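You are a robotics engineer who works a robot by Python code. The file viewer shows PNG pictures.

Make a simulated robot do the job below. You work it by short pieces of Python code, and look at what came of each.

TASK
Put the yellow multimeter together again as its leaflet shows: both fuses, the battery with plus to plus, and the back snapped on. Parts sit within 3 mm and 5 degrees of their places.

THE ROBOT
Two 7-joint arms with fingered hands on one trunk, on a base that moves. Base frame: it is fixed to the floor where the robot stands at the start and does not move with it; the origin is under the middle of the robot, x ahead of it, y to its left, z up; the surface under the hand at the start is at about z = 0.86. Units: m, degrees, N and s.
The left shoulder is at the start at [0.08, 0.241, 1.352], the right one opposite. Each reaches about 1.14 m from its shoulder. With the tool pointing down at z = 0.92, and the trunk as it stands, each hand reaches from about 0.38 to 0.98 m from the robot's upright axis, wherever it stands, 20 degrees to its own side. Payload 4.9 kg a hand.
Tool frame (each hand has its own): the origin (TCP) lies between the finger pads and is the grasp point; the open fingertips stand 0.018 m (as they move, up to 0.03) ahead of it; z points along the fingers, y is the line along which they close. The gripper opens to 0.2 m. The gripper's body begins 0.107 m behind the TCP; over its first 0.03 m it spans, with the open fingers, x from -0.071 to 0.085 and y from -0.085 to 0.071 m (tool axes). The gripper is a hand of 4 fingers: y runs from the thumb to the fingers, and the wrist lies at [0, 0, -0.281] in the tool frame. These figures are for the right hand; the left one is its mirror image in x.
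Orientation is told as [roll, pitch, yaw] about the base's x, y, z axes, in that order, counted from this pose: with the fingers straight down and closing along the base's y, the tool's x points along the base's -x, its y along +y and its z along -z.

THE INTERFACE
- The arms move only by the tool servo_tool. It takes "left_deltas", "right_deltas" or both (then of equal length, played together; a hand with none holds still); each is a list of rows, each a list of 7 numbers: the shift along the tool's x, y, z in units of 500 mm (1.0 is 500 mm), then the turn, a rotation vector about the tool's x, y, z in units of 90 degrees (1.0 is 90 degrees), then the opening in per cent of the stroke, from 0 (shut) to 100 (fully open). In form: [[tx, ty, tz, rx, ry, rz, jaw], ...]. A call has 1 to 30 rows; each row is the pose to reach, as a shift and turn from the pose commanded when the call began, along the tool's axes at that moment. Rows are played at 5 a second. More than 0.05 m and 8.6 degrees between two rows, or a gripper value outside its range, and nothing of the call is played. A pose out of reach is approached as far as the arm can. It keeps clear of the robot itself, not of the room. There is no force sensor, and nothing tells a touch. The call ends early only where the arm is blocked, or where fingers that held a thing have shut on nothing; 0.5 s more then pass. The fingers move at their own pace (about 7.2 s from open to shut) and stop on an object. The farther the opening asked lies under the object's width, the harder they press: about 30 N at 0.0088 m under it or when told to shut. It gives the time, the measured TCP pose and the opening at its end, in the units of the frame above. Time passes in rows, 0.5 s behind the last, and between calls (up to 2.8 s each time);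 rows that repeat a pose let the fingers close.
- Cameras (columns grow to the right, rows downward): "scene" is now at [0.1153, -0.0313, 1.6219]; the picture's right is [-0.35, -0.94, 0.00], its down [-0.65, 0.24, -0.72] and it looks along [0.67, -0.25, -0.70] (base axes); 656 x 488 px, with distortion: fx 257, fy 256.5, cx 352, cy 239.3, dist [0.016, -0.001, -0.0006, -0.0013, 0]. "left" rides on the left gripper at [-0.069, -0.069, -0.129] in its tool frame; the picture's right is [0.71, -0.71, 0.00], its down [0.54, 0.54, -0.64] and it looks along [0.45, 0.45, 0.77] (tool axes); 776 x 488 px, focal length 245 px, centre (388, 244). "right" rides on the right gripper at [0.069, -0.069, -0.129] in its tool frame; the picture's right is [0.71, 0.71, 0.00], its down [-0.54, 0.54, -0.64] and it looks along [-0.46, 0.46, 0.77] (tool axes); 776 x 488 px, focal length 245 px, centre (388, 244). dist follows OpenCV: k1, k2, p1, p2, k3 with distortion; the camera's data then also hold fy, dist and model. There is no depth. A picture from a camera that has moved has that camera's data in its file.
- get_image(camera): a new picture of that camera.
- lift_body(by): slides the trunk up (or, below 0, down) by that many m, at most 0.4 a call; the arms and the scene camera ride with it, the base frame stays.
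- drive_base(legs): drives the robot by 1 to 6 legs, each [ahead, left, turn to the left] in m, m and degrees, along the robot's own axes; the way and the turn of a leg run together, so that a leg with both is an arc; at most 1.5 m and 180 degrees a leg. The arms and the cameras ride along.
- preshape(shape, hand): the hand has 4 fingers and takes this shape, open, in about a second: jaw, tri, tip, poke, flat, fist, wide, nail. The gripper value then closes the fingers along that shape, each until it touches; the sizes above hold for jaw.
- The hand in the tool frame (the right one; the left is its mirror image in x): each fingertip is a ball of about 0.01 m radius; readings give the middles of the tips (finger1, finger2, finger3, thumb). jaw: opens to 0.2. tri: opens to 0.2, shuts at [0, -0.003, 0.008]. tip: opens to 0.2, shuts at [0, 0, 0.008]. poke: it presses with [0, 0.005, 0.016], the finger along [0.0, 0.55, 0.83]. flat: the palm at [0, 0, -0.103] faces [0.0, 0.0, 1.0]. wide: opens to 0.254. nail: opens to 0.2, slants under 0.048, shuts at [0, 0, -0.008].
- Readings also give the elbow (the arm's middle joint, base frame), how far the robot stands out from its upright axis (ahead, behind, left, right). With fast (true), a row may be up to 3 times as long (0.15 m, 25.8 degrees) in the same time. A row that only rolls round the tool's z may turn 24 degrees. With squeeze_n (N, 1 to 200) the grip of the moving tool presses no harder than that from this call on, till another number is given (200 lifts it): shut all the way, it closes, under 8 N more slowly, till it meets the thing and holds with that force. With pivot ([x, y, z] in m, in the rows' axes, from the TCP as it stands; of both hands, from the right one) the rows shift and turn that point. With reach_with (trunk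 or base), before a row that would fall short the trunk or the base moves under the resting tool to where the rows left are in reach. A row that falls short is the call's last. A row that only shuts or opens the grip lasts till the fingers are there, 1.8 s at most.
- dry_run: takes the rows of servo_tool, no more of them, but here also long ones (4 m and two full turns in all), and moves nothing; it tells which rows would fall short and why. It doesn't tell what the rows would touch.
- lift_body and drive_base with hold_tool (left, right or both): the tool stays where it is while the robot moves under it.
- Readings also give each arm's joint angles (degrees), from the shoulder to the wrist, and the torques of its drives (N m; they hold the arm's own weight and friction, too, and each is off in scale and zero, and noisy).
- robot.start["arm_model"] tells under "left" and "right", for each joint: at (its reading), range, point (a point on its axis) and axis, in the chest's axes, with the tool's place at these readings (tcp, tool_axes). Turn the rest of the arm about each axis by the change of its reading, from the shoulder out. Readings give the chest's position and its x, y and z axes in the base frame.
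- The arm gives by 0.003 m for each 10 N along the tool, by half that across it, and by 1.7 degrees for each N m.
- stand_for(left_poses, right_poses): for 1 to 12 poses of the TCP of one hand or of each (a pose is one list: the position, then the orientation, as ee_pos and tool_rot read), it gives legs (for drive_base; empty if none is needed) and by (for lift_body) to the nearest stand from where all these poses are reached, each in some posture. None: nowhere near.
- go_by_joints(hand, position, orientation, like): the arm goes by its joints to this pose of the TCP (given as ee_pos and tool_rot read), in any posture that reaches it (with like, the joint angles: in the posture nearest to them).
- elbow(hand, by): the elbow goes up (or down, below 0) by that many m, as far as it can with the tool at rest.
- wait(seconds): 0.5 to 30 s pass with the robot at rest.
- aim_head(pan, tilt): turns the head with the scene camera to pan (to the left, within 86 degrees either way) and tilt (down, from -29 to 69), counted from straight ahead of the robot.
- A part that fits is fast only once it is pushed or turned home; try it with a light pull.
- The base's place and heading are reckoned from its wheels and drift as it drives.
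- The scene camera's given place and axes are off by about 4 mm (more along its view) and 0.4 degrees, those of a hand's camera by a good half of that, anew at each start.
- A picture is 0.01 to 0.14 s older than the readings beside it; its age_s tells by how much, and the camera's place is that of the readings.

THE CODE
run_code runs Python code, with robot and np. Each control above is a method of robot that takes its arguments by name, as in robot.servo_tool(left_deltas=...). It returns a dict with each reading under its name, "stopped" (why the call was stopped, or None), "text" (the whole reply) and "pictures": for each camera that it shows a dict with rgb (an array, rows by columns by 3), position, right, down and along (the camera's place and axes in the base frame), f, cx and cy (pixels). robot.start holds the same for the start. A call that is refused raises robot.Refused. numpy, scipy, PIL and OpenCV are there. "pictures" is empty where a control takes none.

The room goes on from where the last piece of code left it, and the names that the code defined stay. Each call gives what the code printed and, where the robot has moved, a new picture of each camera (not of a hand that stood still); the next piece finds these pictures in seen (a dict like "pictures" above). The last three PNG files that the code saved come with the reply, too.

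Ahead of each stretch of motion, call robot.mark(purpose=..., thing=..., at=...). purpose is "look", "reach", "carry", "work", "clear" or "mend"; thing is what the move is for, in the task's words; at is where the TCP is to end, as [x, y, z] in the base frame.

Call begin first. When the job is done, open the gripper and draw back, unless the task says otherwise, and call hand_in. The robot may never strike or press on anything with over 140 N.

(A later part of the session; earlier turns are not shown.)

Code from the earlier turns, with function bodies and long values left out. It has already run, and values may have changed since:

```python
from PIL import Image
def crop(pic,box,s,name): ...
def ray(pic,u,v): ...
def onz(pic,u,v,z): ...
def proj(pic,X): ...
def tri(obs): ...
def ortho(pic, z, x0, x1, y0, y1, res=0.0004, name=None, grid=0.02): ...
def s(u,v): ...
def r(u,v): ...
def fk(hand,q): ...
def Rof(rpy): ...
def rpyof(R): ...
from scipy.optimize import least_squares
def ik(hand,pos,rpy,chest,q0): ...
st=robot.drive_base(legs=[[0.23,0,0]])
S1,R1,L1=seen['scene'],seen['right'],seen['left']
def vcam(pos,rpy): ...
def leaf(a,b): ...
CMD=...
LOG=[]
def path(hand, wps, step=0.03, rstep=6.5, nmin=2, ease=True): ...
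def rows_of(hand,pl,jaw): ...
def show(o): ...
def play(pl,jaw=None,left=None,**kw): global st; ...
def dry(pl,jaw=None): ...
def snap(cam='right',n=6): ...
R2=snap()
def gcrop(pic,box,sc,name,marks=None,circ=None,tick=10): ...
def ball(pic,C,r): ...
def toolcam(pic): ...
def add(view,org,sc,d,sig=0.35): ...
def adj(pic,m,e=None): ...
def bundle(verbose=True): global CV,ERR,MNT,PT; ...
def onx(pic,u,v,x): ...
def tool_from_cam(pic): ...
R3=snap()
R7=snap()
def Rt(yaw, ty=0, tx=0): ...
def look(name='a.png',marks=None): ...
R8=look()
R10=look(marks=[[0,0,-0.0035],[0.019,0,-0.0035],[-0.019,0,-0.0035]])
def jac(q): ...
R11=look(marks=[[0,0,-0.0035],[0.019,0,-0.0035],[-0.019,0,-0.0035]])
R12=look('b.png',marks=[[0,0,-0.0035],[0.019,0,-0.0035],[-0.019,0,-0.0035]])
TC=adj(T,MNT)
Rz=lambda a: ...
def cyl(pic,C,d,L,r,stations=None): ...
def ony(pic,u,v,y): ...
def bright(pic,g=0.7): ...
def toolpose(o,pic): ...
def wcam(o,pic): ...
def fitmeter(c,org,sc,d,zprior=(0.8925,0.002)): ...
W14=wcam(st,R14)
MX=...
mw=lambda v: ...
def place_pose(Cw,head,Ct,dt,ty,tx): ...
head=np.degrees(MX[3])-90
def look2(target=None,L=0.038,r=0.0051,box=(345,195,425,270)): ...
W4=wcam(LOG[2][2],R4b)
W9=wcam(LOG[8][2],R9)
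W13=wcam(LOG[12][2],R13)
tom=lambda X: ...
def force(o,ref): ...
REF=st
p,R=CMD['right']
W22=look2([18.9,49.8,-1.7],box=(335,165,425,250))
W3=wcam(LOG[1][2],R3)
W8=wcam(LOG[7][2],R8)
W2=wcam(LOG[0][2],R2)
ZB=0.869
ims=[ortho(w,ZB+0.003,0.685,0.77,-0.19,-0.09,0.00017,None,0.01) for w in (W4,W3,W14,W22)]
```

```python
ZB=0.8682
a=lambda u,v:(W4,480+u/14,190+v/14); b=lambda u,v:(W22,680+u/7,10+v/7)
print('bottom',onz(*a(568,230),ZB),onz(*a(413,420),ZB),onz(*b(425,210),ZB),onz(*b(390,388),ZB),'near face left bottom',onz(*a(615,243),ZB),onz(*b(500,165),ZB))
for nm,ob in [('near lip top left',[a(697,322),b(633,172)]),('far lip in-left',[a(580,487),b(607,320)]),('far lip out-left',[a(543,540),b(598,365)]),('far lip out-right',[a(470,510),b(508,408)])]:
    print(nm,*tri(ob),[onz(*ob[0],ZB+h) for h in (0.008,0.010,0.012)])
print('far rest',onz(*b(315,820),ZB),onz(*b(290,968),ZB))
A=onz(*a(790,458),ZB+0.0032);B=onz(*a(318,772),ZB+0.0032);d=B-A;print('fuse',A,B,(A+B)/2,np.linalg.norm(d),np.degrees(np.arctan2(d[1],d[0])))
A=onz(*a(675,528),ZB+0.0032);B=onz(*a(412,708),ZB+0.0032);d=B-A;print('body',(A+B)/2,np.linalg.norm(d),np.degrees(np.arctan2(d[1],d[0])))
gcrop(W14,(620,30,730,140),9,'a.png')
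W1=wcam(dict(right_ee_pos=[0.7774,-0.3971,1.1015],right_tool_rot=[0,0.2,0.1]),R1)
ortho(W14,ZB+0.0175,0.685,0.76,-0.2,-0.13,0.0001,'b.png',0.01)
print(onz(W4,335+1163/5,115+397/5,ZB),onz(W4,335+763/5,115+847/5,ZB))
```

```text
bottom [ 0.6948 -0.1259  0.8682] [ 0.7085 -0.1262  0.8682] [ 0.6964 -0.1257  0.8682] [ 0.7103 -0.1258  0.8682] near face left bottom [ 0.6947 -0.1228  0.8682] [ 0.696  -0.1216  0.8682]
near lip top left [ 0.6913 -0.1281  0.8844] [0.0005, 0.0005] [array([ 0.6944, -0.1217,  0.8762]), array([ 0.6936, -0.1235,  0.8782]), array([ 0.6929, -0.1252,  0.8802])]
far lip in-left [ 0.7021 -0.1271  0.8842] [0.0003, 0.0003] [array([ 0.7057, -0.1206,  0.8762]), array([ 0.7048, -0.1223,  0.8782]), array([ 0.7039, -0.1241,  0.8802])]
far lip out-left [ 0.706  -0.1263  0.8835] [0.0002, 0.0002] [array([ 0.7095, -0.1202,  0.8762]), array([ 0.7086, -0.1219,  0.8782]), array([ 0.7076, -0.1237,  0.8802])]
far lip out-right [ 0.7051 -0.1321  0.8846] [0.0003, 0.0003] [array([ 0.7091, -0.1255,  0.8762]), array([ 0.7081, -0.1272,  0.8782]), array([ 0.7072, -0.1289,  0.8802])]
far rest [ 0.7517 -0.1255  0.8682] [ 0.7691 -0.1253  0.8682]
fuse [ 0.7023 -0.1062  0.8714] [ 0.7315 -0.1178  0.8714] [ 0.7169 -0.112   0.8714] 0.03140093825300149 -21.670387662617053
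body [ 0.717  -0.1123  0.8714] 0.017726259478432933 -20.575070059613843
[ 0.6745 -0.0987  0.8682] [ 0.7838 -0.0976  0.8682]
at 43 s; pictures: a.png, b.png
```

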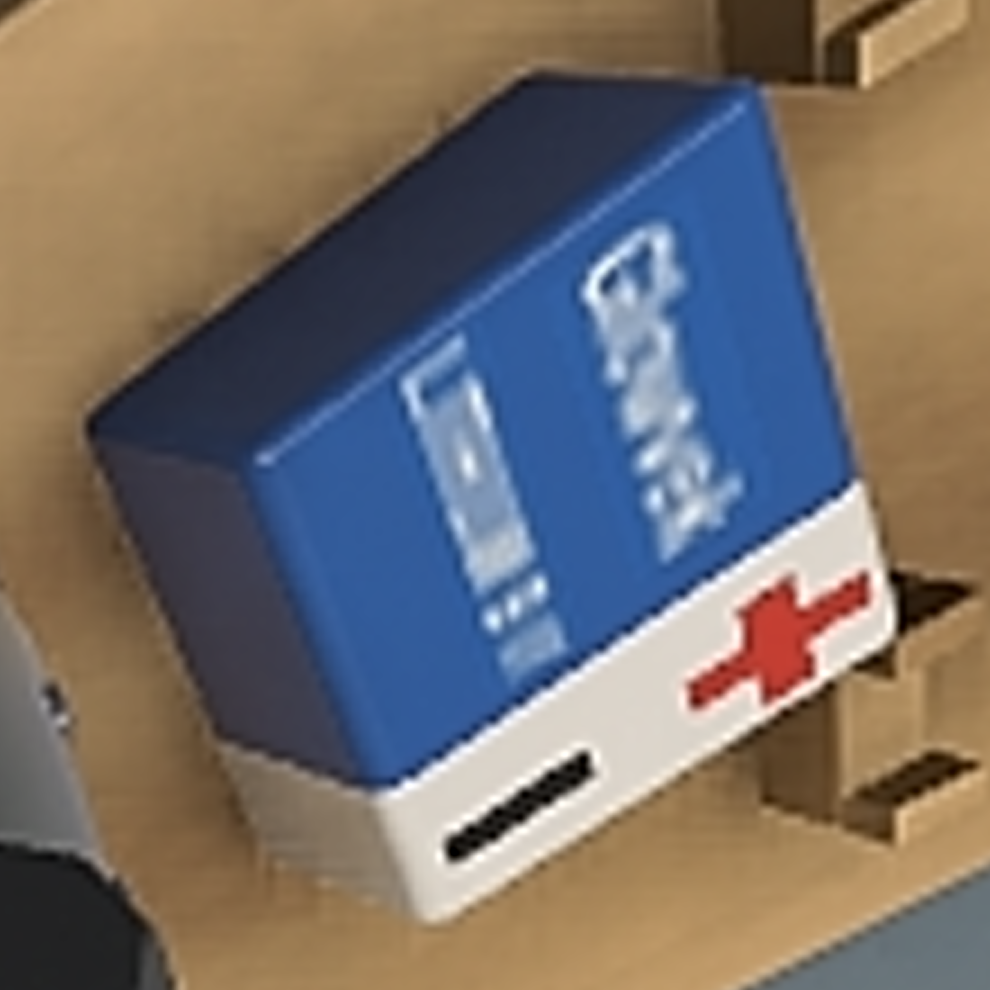

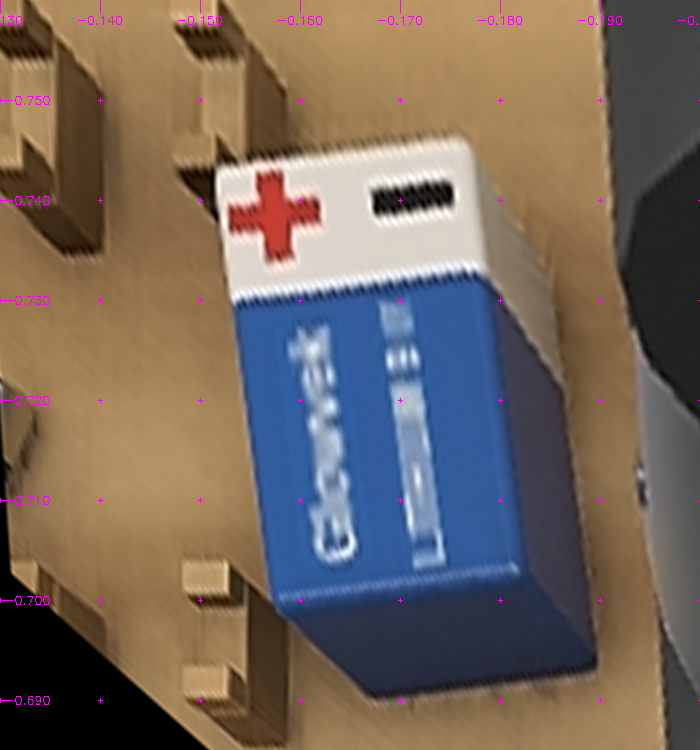

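```python
Ws=[W4,wcam(LOG[5][2],R7),W8,W9,wcam(LOG[9][2],R10),wcam(LOG[10][2],R11),wcam(LOG[11][2],R12),W13]
ims=[ortho(w,ZB+0.0175,0.69,0.77,-0.205,-0.145,0.0002,None,0.01) for w in Ws]
Image.fromarray(np.vstack([np.hstack(ims[:4]),np.hstack(ims[4:])])).save('a.png')
# knuckle place from symmetry: thumb and finger2 screws in R9
f=lambda x:np.r_[proj(TC,[x[0],-x[1]-0.0005,x[2]])[0]-[320+115/7,165+183/7],proj(TC,[x[0],x[1]-0.0005,x[2]])[0]-[320+838/7,165+765/7]]
so=least_squares(f,[0.011,0.04,-0.02]);print(so.x,so.fun)
```

```text
[ 0.0099  0.0438 -0.0171] [-0.2775  0.3502  0.3657 -0.4617]
at 43 s; pictures: a.png
```

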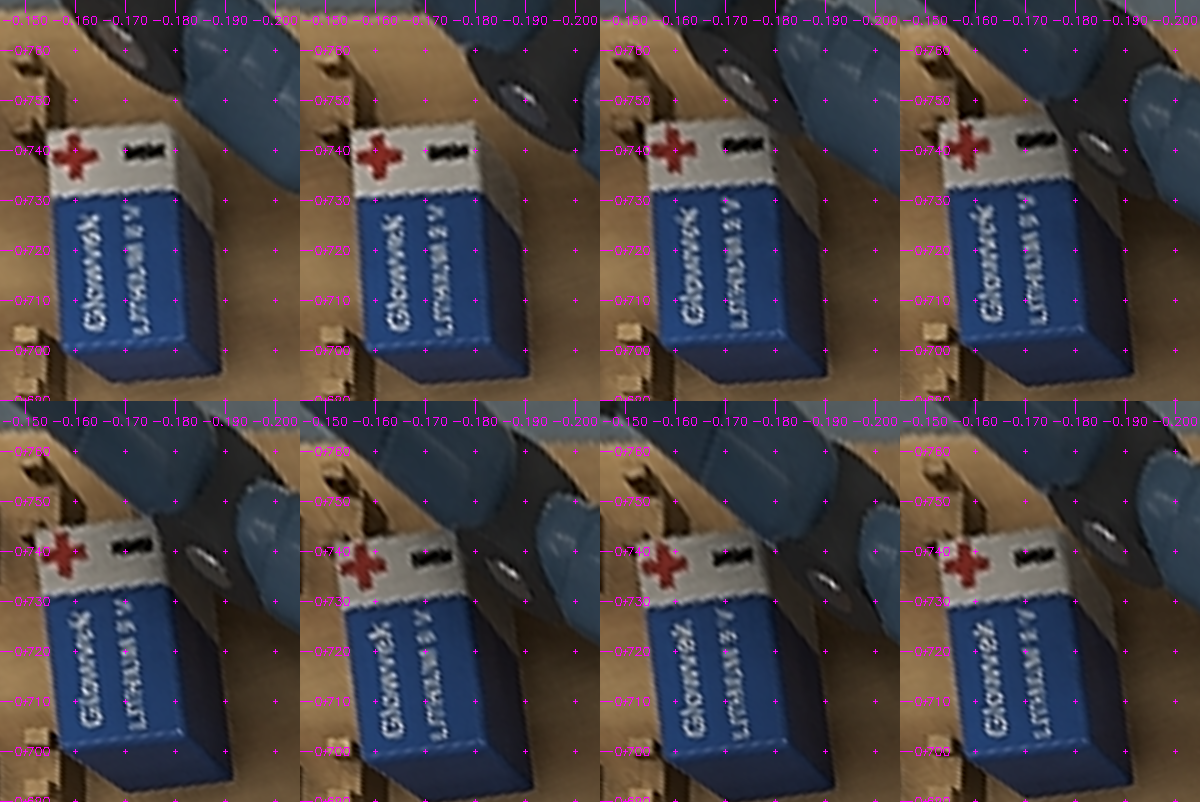

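```python
Rg=Rt(-18,-2.5,9.5)
G=np.array([0.7234,-0.1136,0.890])
pl=path('right',[([0.70,-0.19,0.93],Rt(-42,-3,5)),([0.720,-0.122,0.912],Rt(-22,-2.5,9.5)),(G,Rg)],step=0.025,rstep=6.5)
OBST={'rotor':([0.8776,-0.27],0.014),'tube':([0.877,-0.121],0.018)}
for k,(c_,r_) in OBST.items(): print(k,min(np.linalg.norm((p+R@[-0.146,0,-0.013])[:2]-c_)-r_-0.011 for p,R in pl))
print(len(pl));dry(pl)
robot.mark(purpose='reach',thing='blue 500 mA fuse',at=[0.7234,-0.1136,0.871])
o=play(pl,5)
REF=st
def look3(box=(335,175,445,285),sc=9,marks=None):
    pic=snap();W=wcam(st,pic);print('  tool',W['tp'],rpyof(W['tR']))
    gcrop(bright(pic,0.8),box,sc,'a.png',circ=[ball(TC,np.array(c),0.01) for c in st['right_fingertips']],marks=None if marks is None else proj(W,marks));return W
W23=look3(marks=[[0.717,-0.1122,ZB+0.0032],[0.7095,-0.1205,ZB+0.0085],[0.7095,-0.126,ZB+0.0085]])
ortho(W23,ZB+0.0032,0.685,0.77,-0.17,-0.085,0.0001,'b.png',0.01);
```

```text
rotor 0.03107134142848249
tube 0.009404255239614683
13
every row is in reach
right fingertips at the last pose, as now bent (base frame): [[0.587, -0.068, 0.896], [0.73, -0.097, 0.894], [0.863, -0.158, 0.909], [0.719, -0.131, 0.9]]
t 46.5 stopped None | cmd [ 0.7234 -0.1136  0.89  ] [ -9.5  -2.5 -18. ] | meas [0.7239, -0.1131, 0.8897] [-9.5, -2.4, -18.1] w 0.0102
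  tips [[0.1459, -0.0005, -0.0131], [0.0, 0.0147, -0.0075], [-0.1457, -0.0004, -0.0138], [0.0003, -0.0135, -0.0084]]
  q [38.7, 72.7, -105.5, 122.4, 67.1, -96.6, 15.2] tau [-1.22, 23.58, 11.73, 5.44, 0.14, -0.52, -0.1] chest [0.2324, -0.0006, 1.3509]
  tool [ 0.7236 -0.1133  0.8896] [ -9.4645  -2.361  -18.1447]
at 46 s; pictures: scene, right, a.png, b.png
```

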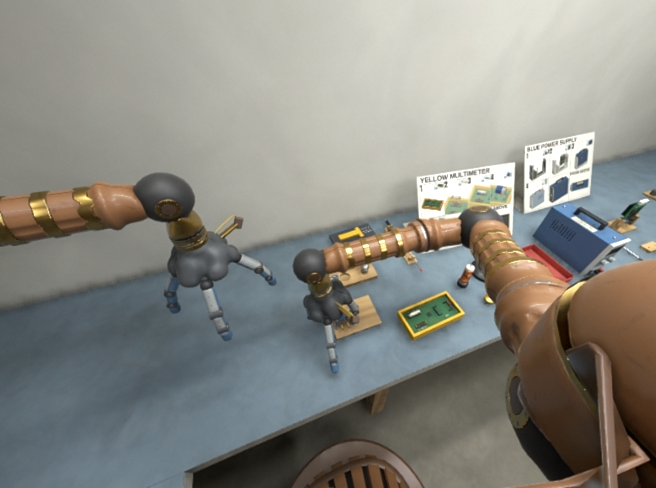

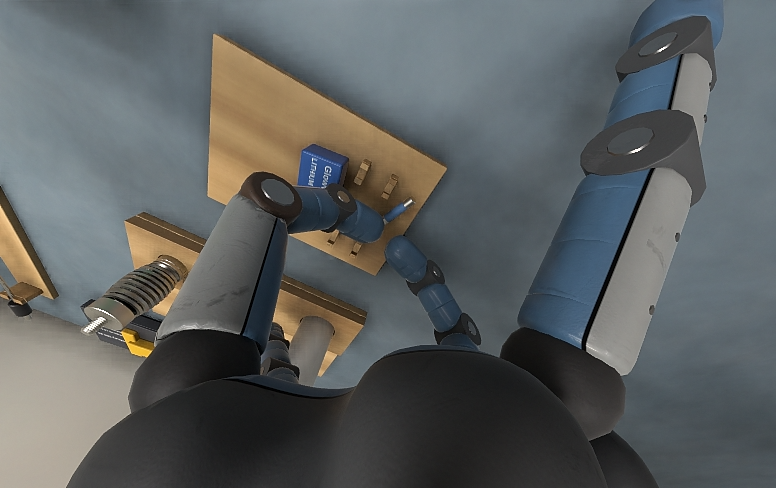

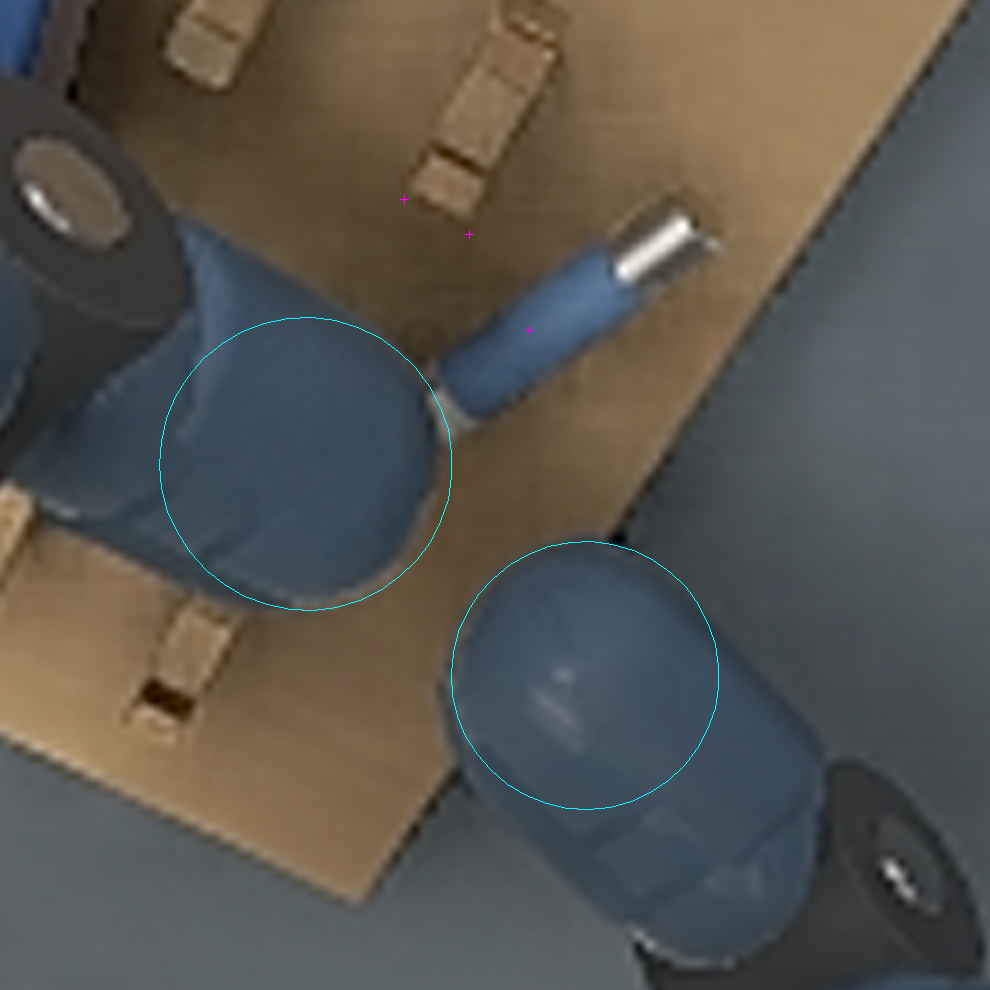

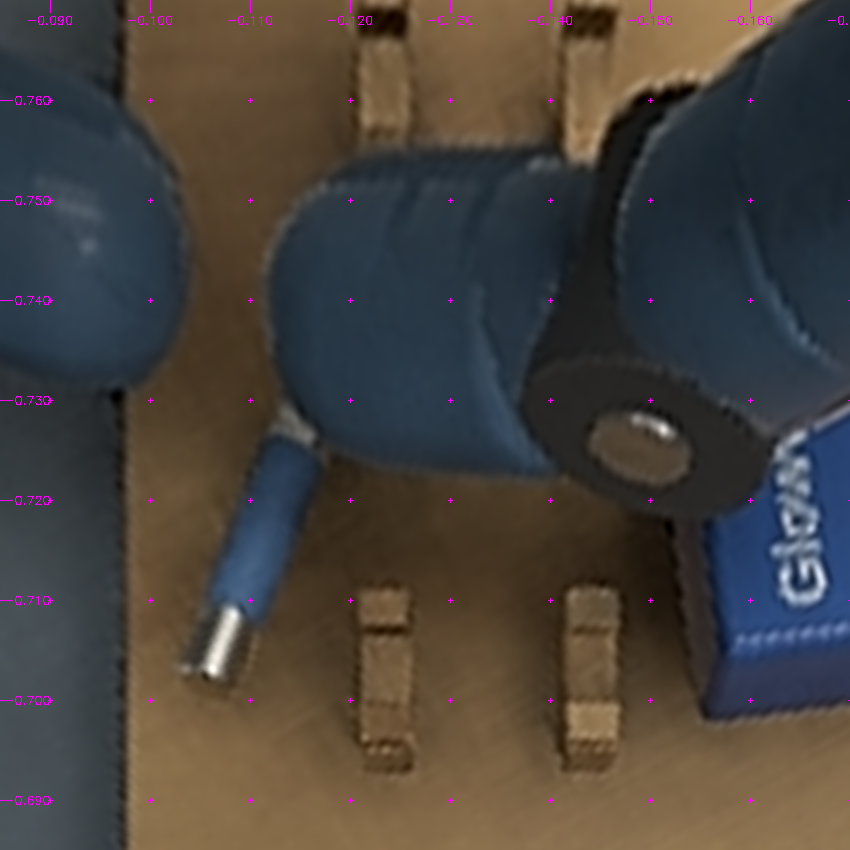

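```python
o=play(path('right',[([0.7221,-0.1131,0.8706],Rg)],nmin=5))
print(force(st,REF))
W24=look3(marks=[[0.7168,-0.1117,ZB+0.0032]])
```

```text
t 48.0 stopped None | cmd [ 0.7221 -0.1131  0.8706] [ -9.5  -2.5 -18. ] | meas [0.7221, -0.112, 0.8721] [-9.5, -2.6, -18.1] w 0.0107
  tips [[0.1459, -0.0005, -0.0131], [-0.0016, 0.0142, -0.0088], [-0.1457, -0.0004, -0.0138], [0.0003, -0.0153, -0.0081]]
  q [38.6, 72.1, -107.5, 121.7, 65.5, -95.0, 15.3] tau [0.23, 23.29, 9.68, 4.71, 0.22, -0.67, -0.14] chest [0.2322, -0.0004, 1.3507]
[0.2 2.  4.3]
  tool [ 0.7216 -0.1124  0.8717] [ -9.5155  -2.5484 -18.2102]
at 48 s; pictures: scene, right, a.png
```

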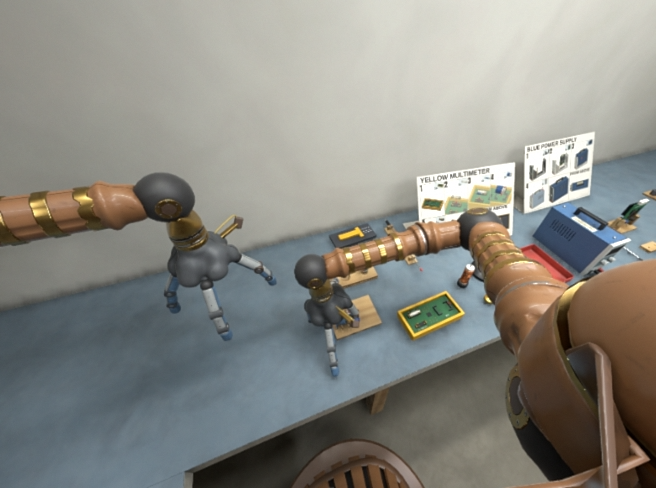

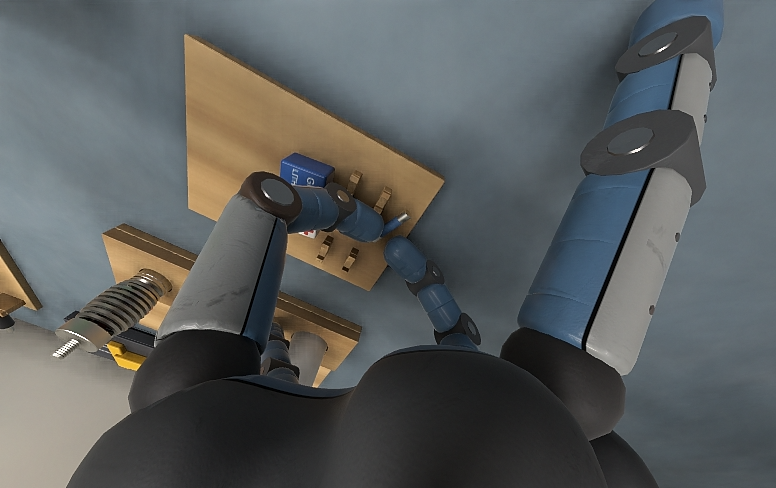

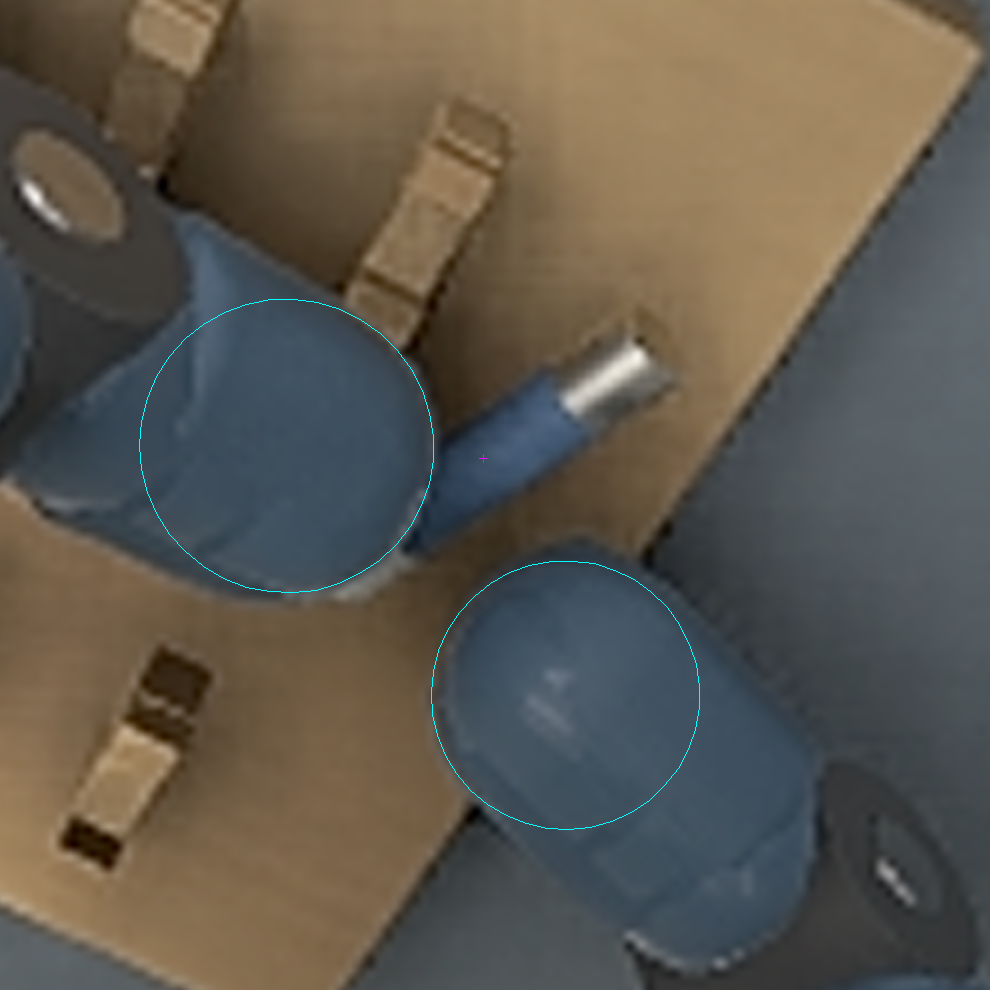

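```python
p,R=CMD['right'];p1=p+[0,-0.0003,-0.0006];p2=p+[0,-0.0006,-0.0011]
o=play([(p1,R),(p2,R),(p2,R),(p2,R)],0,squeeze_n=5)
print(force(st,REF))
W25=look3(marks=[[0.7168,-0.1117,ZB+0.0032]])
```

```text
t 49.6 stopped None | cmd [ 0.7221 -0.1137  0.8695] [ -9.5  -2.5 -18. ] | meas [0.7222, -0.1125, 0.872] [-9.4, -2.9, -18.1] w 0.0009
  tips [[0.1316, -0.0006, -0.0033], [-0.0004, 0.0097, -0.0089], [-0.1378, 0.0, -0.0069], [0.0005, -0.0094, -0.0081]]
  q [38.6, 72.1, -107.6, 121.9, 65.0, -95.0, 15.5] tau [-0.6, 23.25, 9.54, 4.48, 0.36, -0.46, -0.13] chest [0.2318, -0.0011, 1.3506]
[0.3 1.2 4.7]
  tool [ 0.722  -0.1134  0.8719] [ -9.3789  -2.9308 -18.1439]
at 50 s; pictures: scene, right, a.png
```

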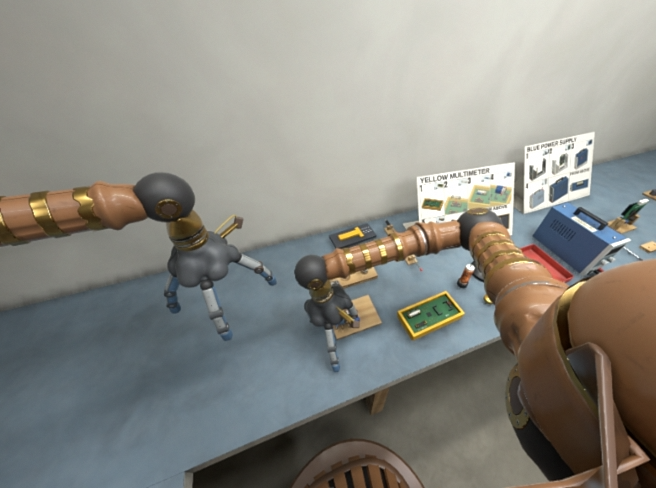

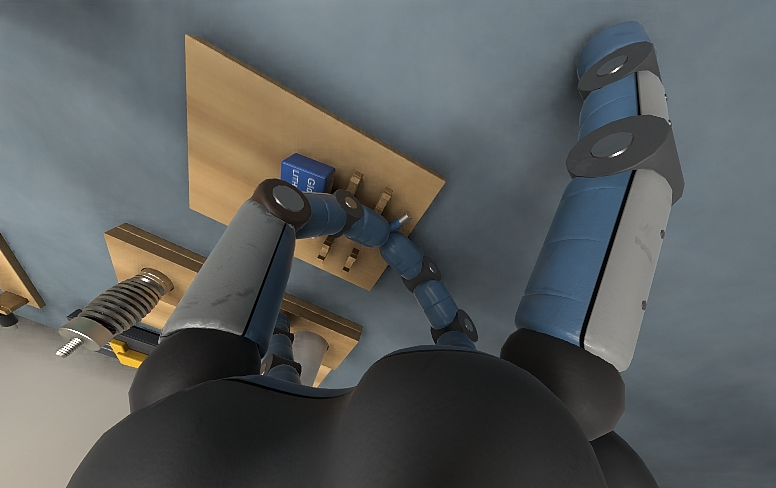

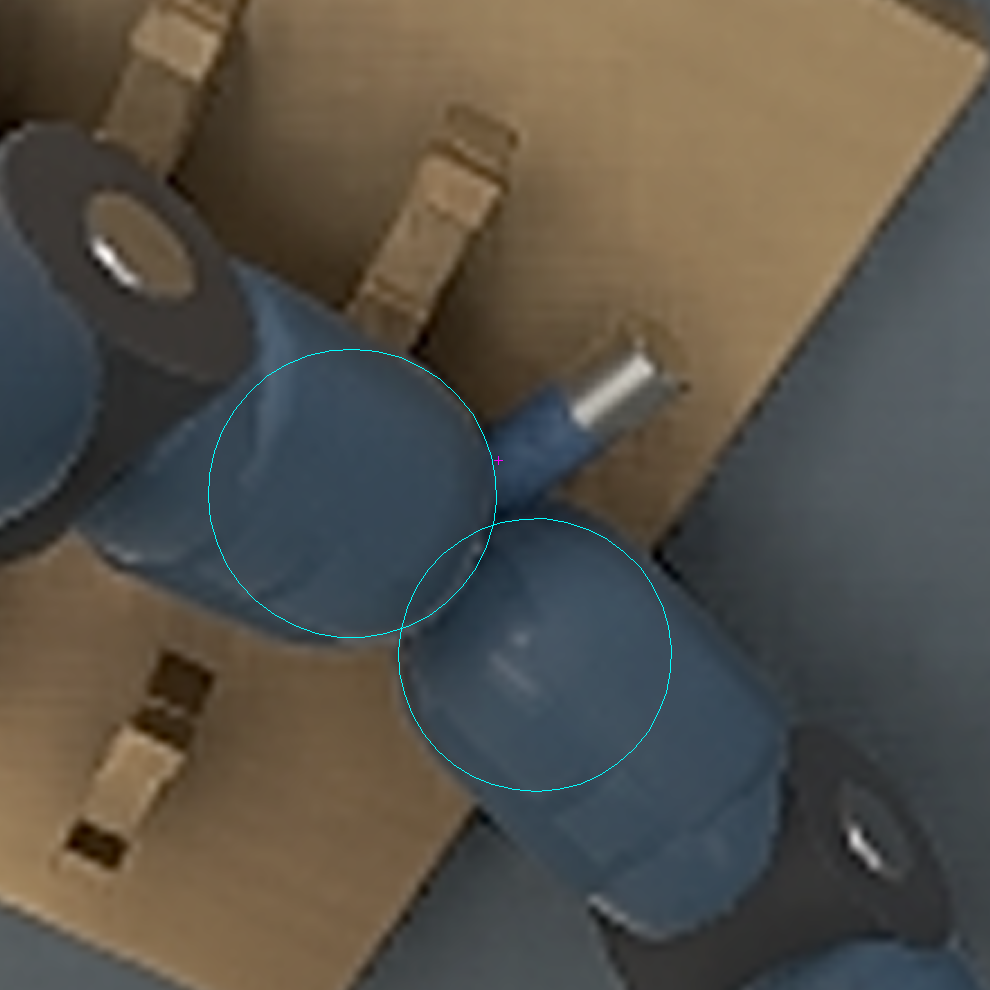

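```python
robot.mark(purpose='carry',thing='blue 500 mA fuse',at=[0.620,-0.357,0.894])
p,R=CMD['right']
o=play([(p+[0,0,0.004],R),(p+[0,0,0.009],R)])
print(force(st,REF))
W26=look3(marks=[[0.7168,-0.1117,ZB+0.0032]])
```

```text
t 50.5 stopped None | cmd [ 0.7221 -0.1137  0.8785] [ -9.5  -2.5 -18. ] | meas [0.723, -0.1152, 0.8792] [-9.4, -2.8, -18.2] w 0.0007
  tips [[0.1221, -0.0003, 0.004], [-0.0004, 0.0097, -0.0089], [-0.1297, 0.0002, -0.0005], [0.0005, -0.0094, -0.0081]]
  q [38.7, 72.5, -106.9, 122.3, 65.8, -95.6, 15.6] tau [-0.66, 23.74, 10.4, 5.38, 0.58, -0.53, -0.12] chest [0.2322, -0.0012, 1.3505]
[1.1 1.  1.5]
  tool [ 0.723  -0.1147  0.8792] [ -9.4448  -2.8544 -18.2313]
at 50 s; pictures: scene, right, a.png
```

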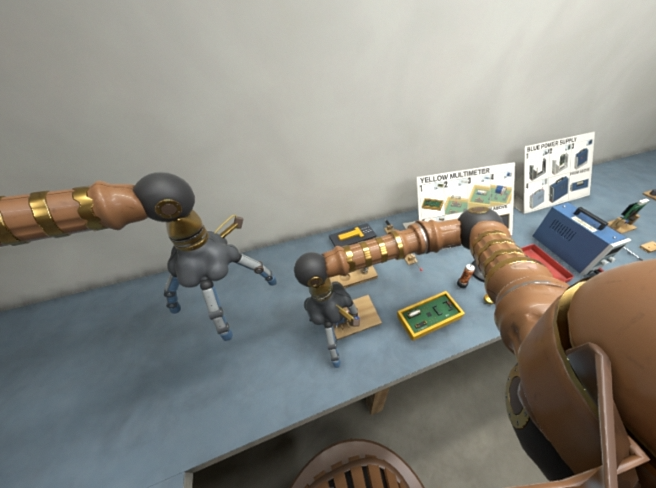

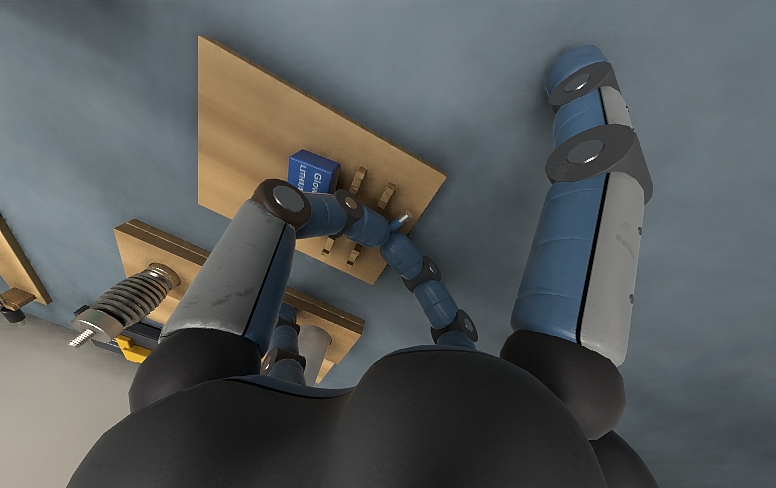

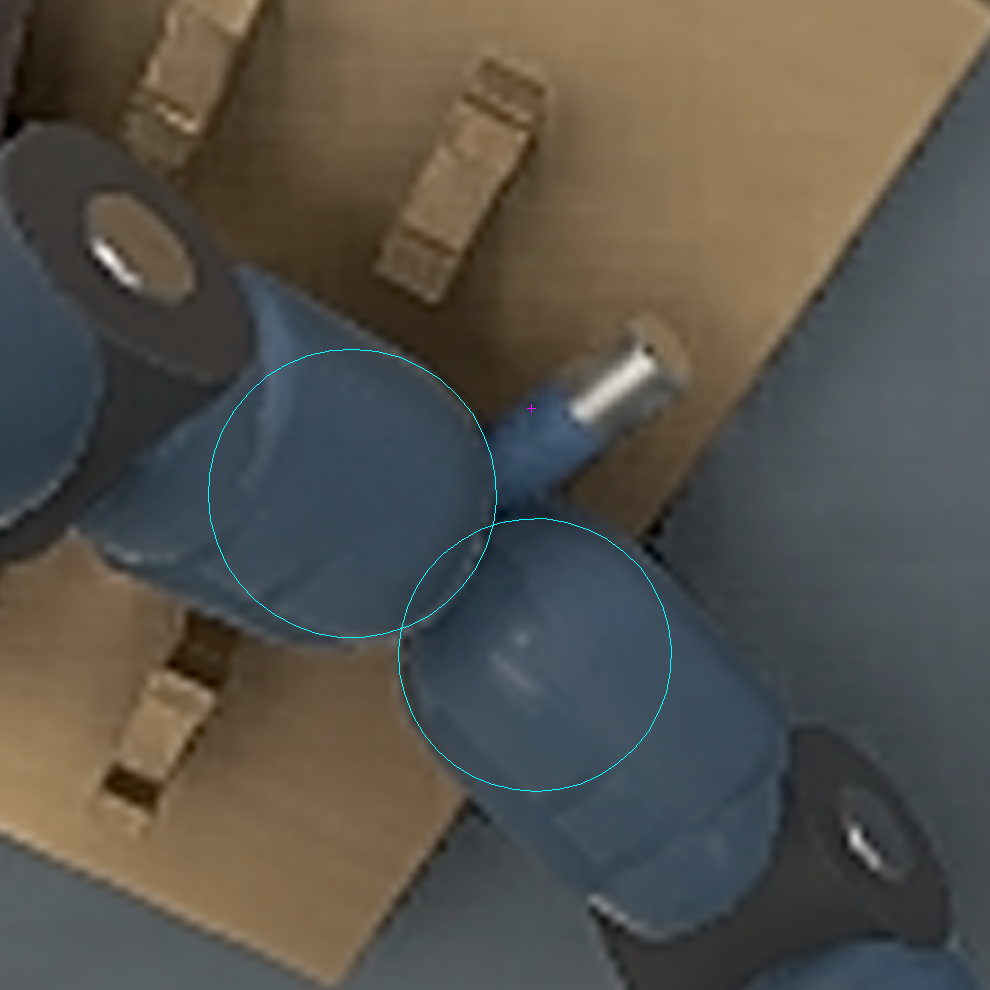

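```python
E=ony(TC,335+660/9,175+350/9,0.0);Bd=ony(TC,335+581/9,175+410/9,0.0);print(E,Bd)
Ct=E-0.016*np.array([1,0,-0.045])
p,R=place_pose(mw([-18.9,49.8,7.5]),head,Ct,[1,-0.01,-0.045],-5,1.5);print(p,rpyof(R))
p=p+[0,0.001,0.0005]
pl=path('right',[([0.721,-0.116,0.905],Rt(-19,-2.5,9)),([0.69,-0.19,0.925],Rt(-45,-3.5,6)),(p+[0.003,0.012,0.022],Rt(-84,-5,1.5)),(p+[0,0,0.01],R),(p,R)],step=0.02,rstep=6)
for k,(c_,r_) in OBST.items(): print(k,min(np.linalg.norm((p_+R_@[-0.135,0,-0.013])[:2]-c_)-r_-0.011 for p_,R_ in pl))
print(len(pl));d=robot.dry_run(right_deltas=rows_of('right',pl,0));print(d['text'])
if 'every row is in reach' in d['text']:
    o=play(pl);REF=st
    W27=look2([-18.9,49.8,7.5],0.032,0.00315)
```

```text
[ 0.0213  0.     -0.0024] [ 0.0138  0.     -0.002 ]
[ 0.6201 -0.3574  0.8993] [ -1.5     -5.     -87.1026]
rotor 0.0477963435893749
tube 0.014254459105018977
20
every row is in reach
right fingertips at the last pose, as now bent (base frame): [[0.615, -0.237, 0.884], [0.631, -0.357, 0.908], [0.627, -0.487, 0.911], [0.612, -0.357, 0.907]]
t 54.9 stopped None | cmd [ 0.6201 -0.3564  0.8998] [ -1.5  -5.  -87.1] | meas [0.6215, -0.3558, 0.8971] [-1.5, -5.0, -87.1] w 0.0006
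  tips [[0.1213, -0.0003, 0.0039], [-0.0004, 0.0097, -0.0089], [-0.1209, -0.0003, 0.0033], [0.0005, -0.0094, -0.0081]]
  q [87.2, 70.8, -112.4, 140.3, 58.9, -96.1, 53.7] tau [-0.24, 20.62, 9.49, 7.04, 0.11, -0.46, -0.09] chest [0.2295, -0.0022, 1.3514]
  tool [ 0.6203 -0.3566  0.897 ] [ -1.5236  -4.9985 -87.1524]
at 55 s; pictures: scene, right, a.png, b.png
```

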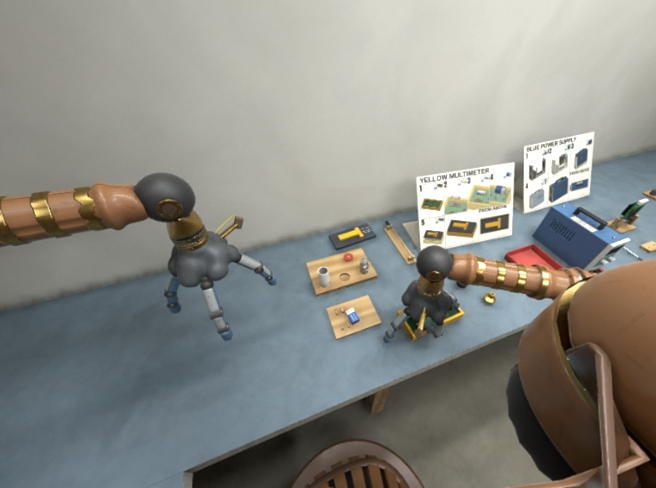

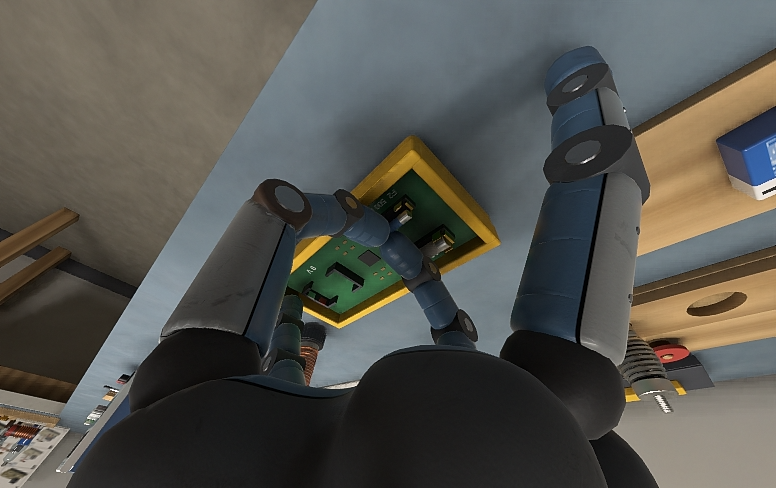

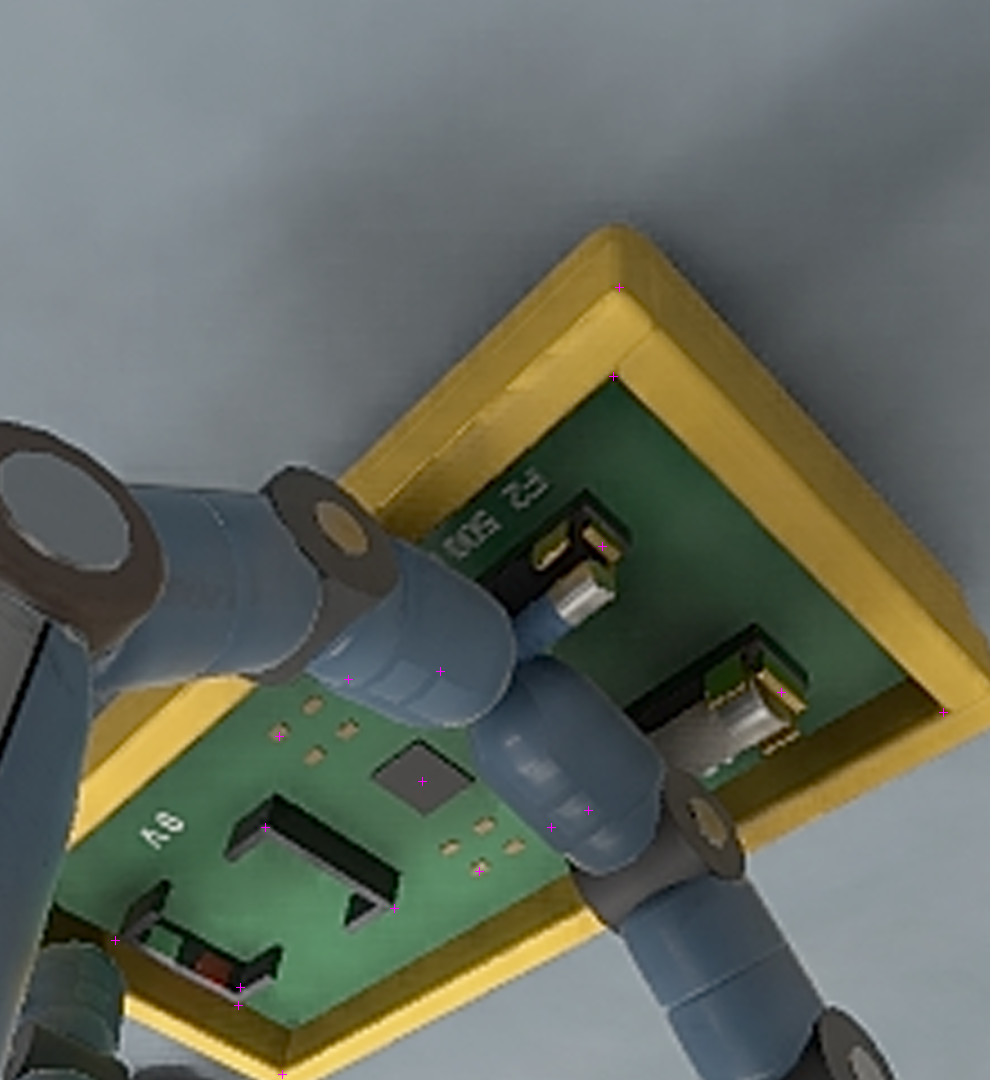

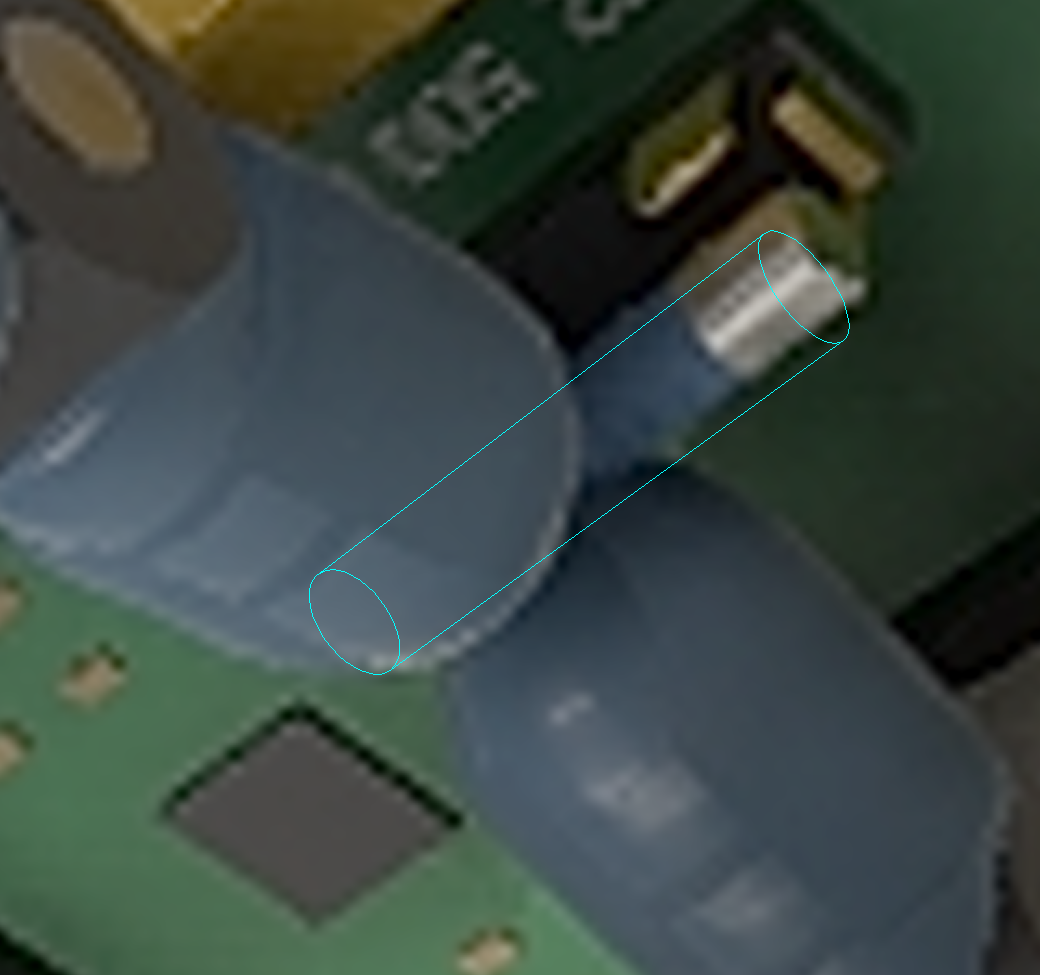

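```python
X27=fitmeter(W27,(275,85),4.5,dict(iNL=(615,376),iFL=(945,714),iFR=(286,1068),F2b=(602,543),F1b=(781,692),chip=(423,781),r1=(280,733),r3=(479,867),hC=(265,824),hD=(396,909)))
tom2=lambda X,M:(Rz(M[3]).T@(X-M[:3])*1000).round(1)
for y in (-0.0005,0,0.0005):
    E=ony(TC,345+825/13,195+241/13,y);print(y,E,tom2(W27['tp']+W27['tR']@E,X27))
print(tom2(onz(W27,345+828/13,195+141/13,X27[2]-0.0029),X27))
gcrop(bright(W27,0.6),(385,192,425,235),24,'a.png',circ=cyl(TC,ony(TC,345+825/13,195+241/13,0)-0.016*np.array([1,-0.01,-0.045]),[1,-0.01,-0.045],0.032,0.00315,(0.016,0.009)))
```

```text
meter [ 0.642  -0.4006  0.8924] 3.33 sd [0.0002 0.0002 0.0003 0.0018] res [ 0.   0.  -0.4 -0.7 -0.7  0.8  0.3  0.4  0.2 -0.2 -0.  -0.4  0.1  0.3
  0.2  0.6  0.3  0.2 -0.1 -0.6]
-0.0005 [ 0.0218 -0.0005 -0.0031] [-19.3  67.2   5.8]
0 [ 0.0214  0.     -0.0022] [-18.8  66.8   4.9]
0.0005 [ 0.021   0.0005 -0.0012] [-18.3  66.3   4. ]
[-19.2  67.1  -2.9]
at 55 s; pictures: a.png
```

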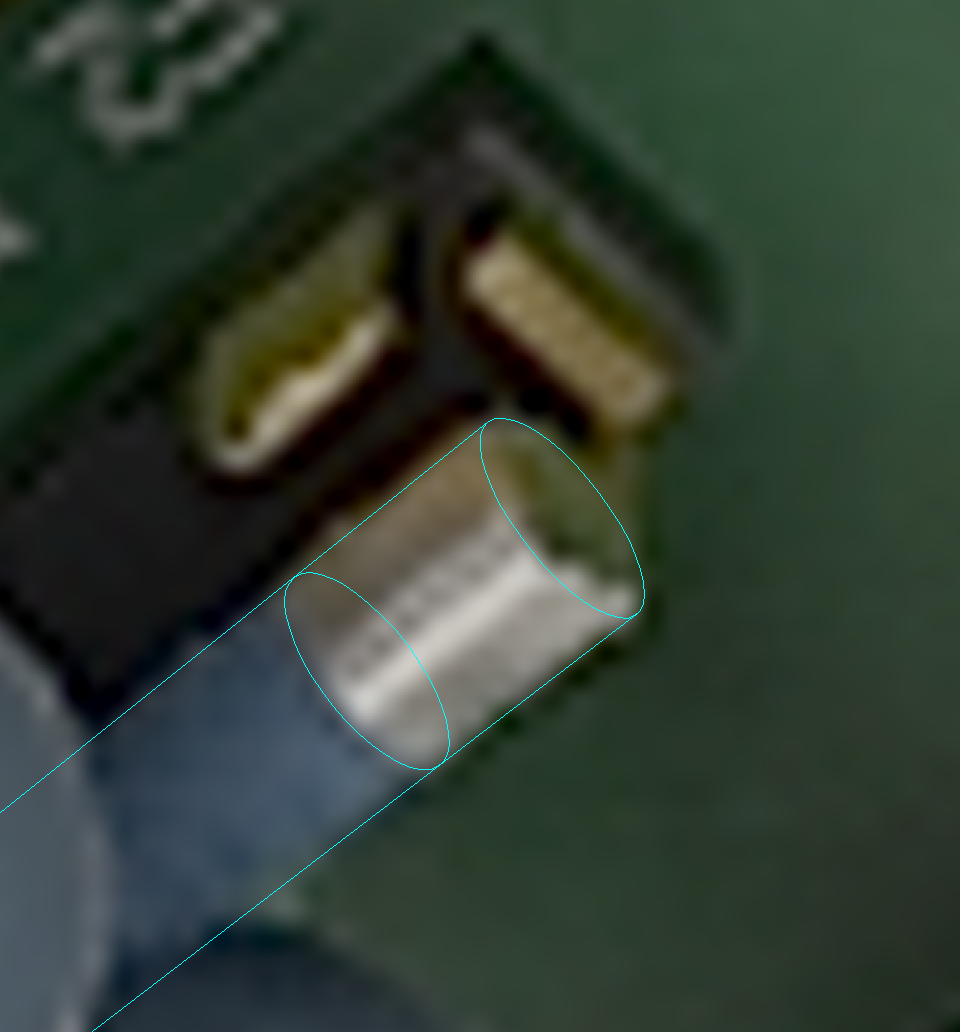

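```python
p,R=CMD['right']
o=play([(p+[-0.0002,-0.0009,-0.0008],R),(p+[-0.0003,-0.001,-0.0025],R),(p+[-0.0003,-0.001,-0.0042],R)])
print(force(st,REF))
W28=look2([-18.9,49.8,0.5],0.032,0.00315)
gcrop(bright(W28,0.6),(385,192,425,235),24,'b.png',circ=cyl(W28,mw([-18.9,49.8,0.5]),Rz(MX[3])@[0,1,0],0.032,0.00315),marks=proj(W28,mw([-18.9,67.2,-2.9])))
```

```text
t 55.7 stopped None | cmd [ 0.6198 -0.3574  0.8956] [ -1.5  -5.  -87.1] | meas [0.621, -0.3574, 0.8951] [-1.4, -5.0, -87.2] w 0.0007
  tips [[0.1213, -0.0003, 0.0039], [-0.0004, 0.0097, -0.0089], [-0.1209, -0.0003, 0.0033], [0.0005, -0.0094, -0.0081]]
  q [87.4, 70.7, -112.9, 140.2, 58.4, -95.9, 53.5] tau [-1.04, 20.02, 8.84, 6.35, 0.09, -0.35, -0.05] chest [0.2295, -0.0021, 1.3514]
[-0.5 -0.4  3. ]
  tool [ 0.6208 -0.3573  0.894 ] [ -1.4386  -4.9932 -87.2015]
at 56 s; pictures: scene, right, a.png, b.png
```

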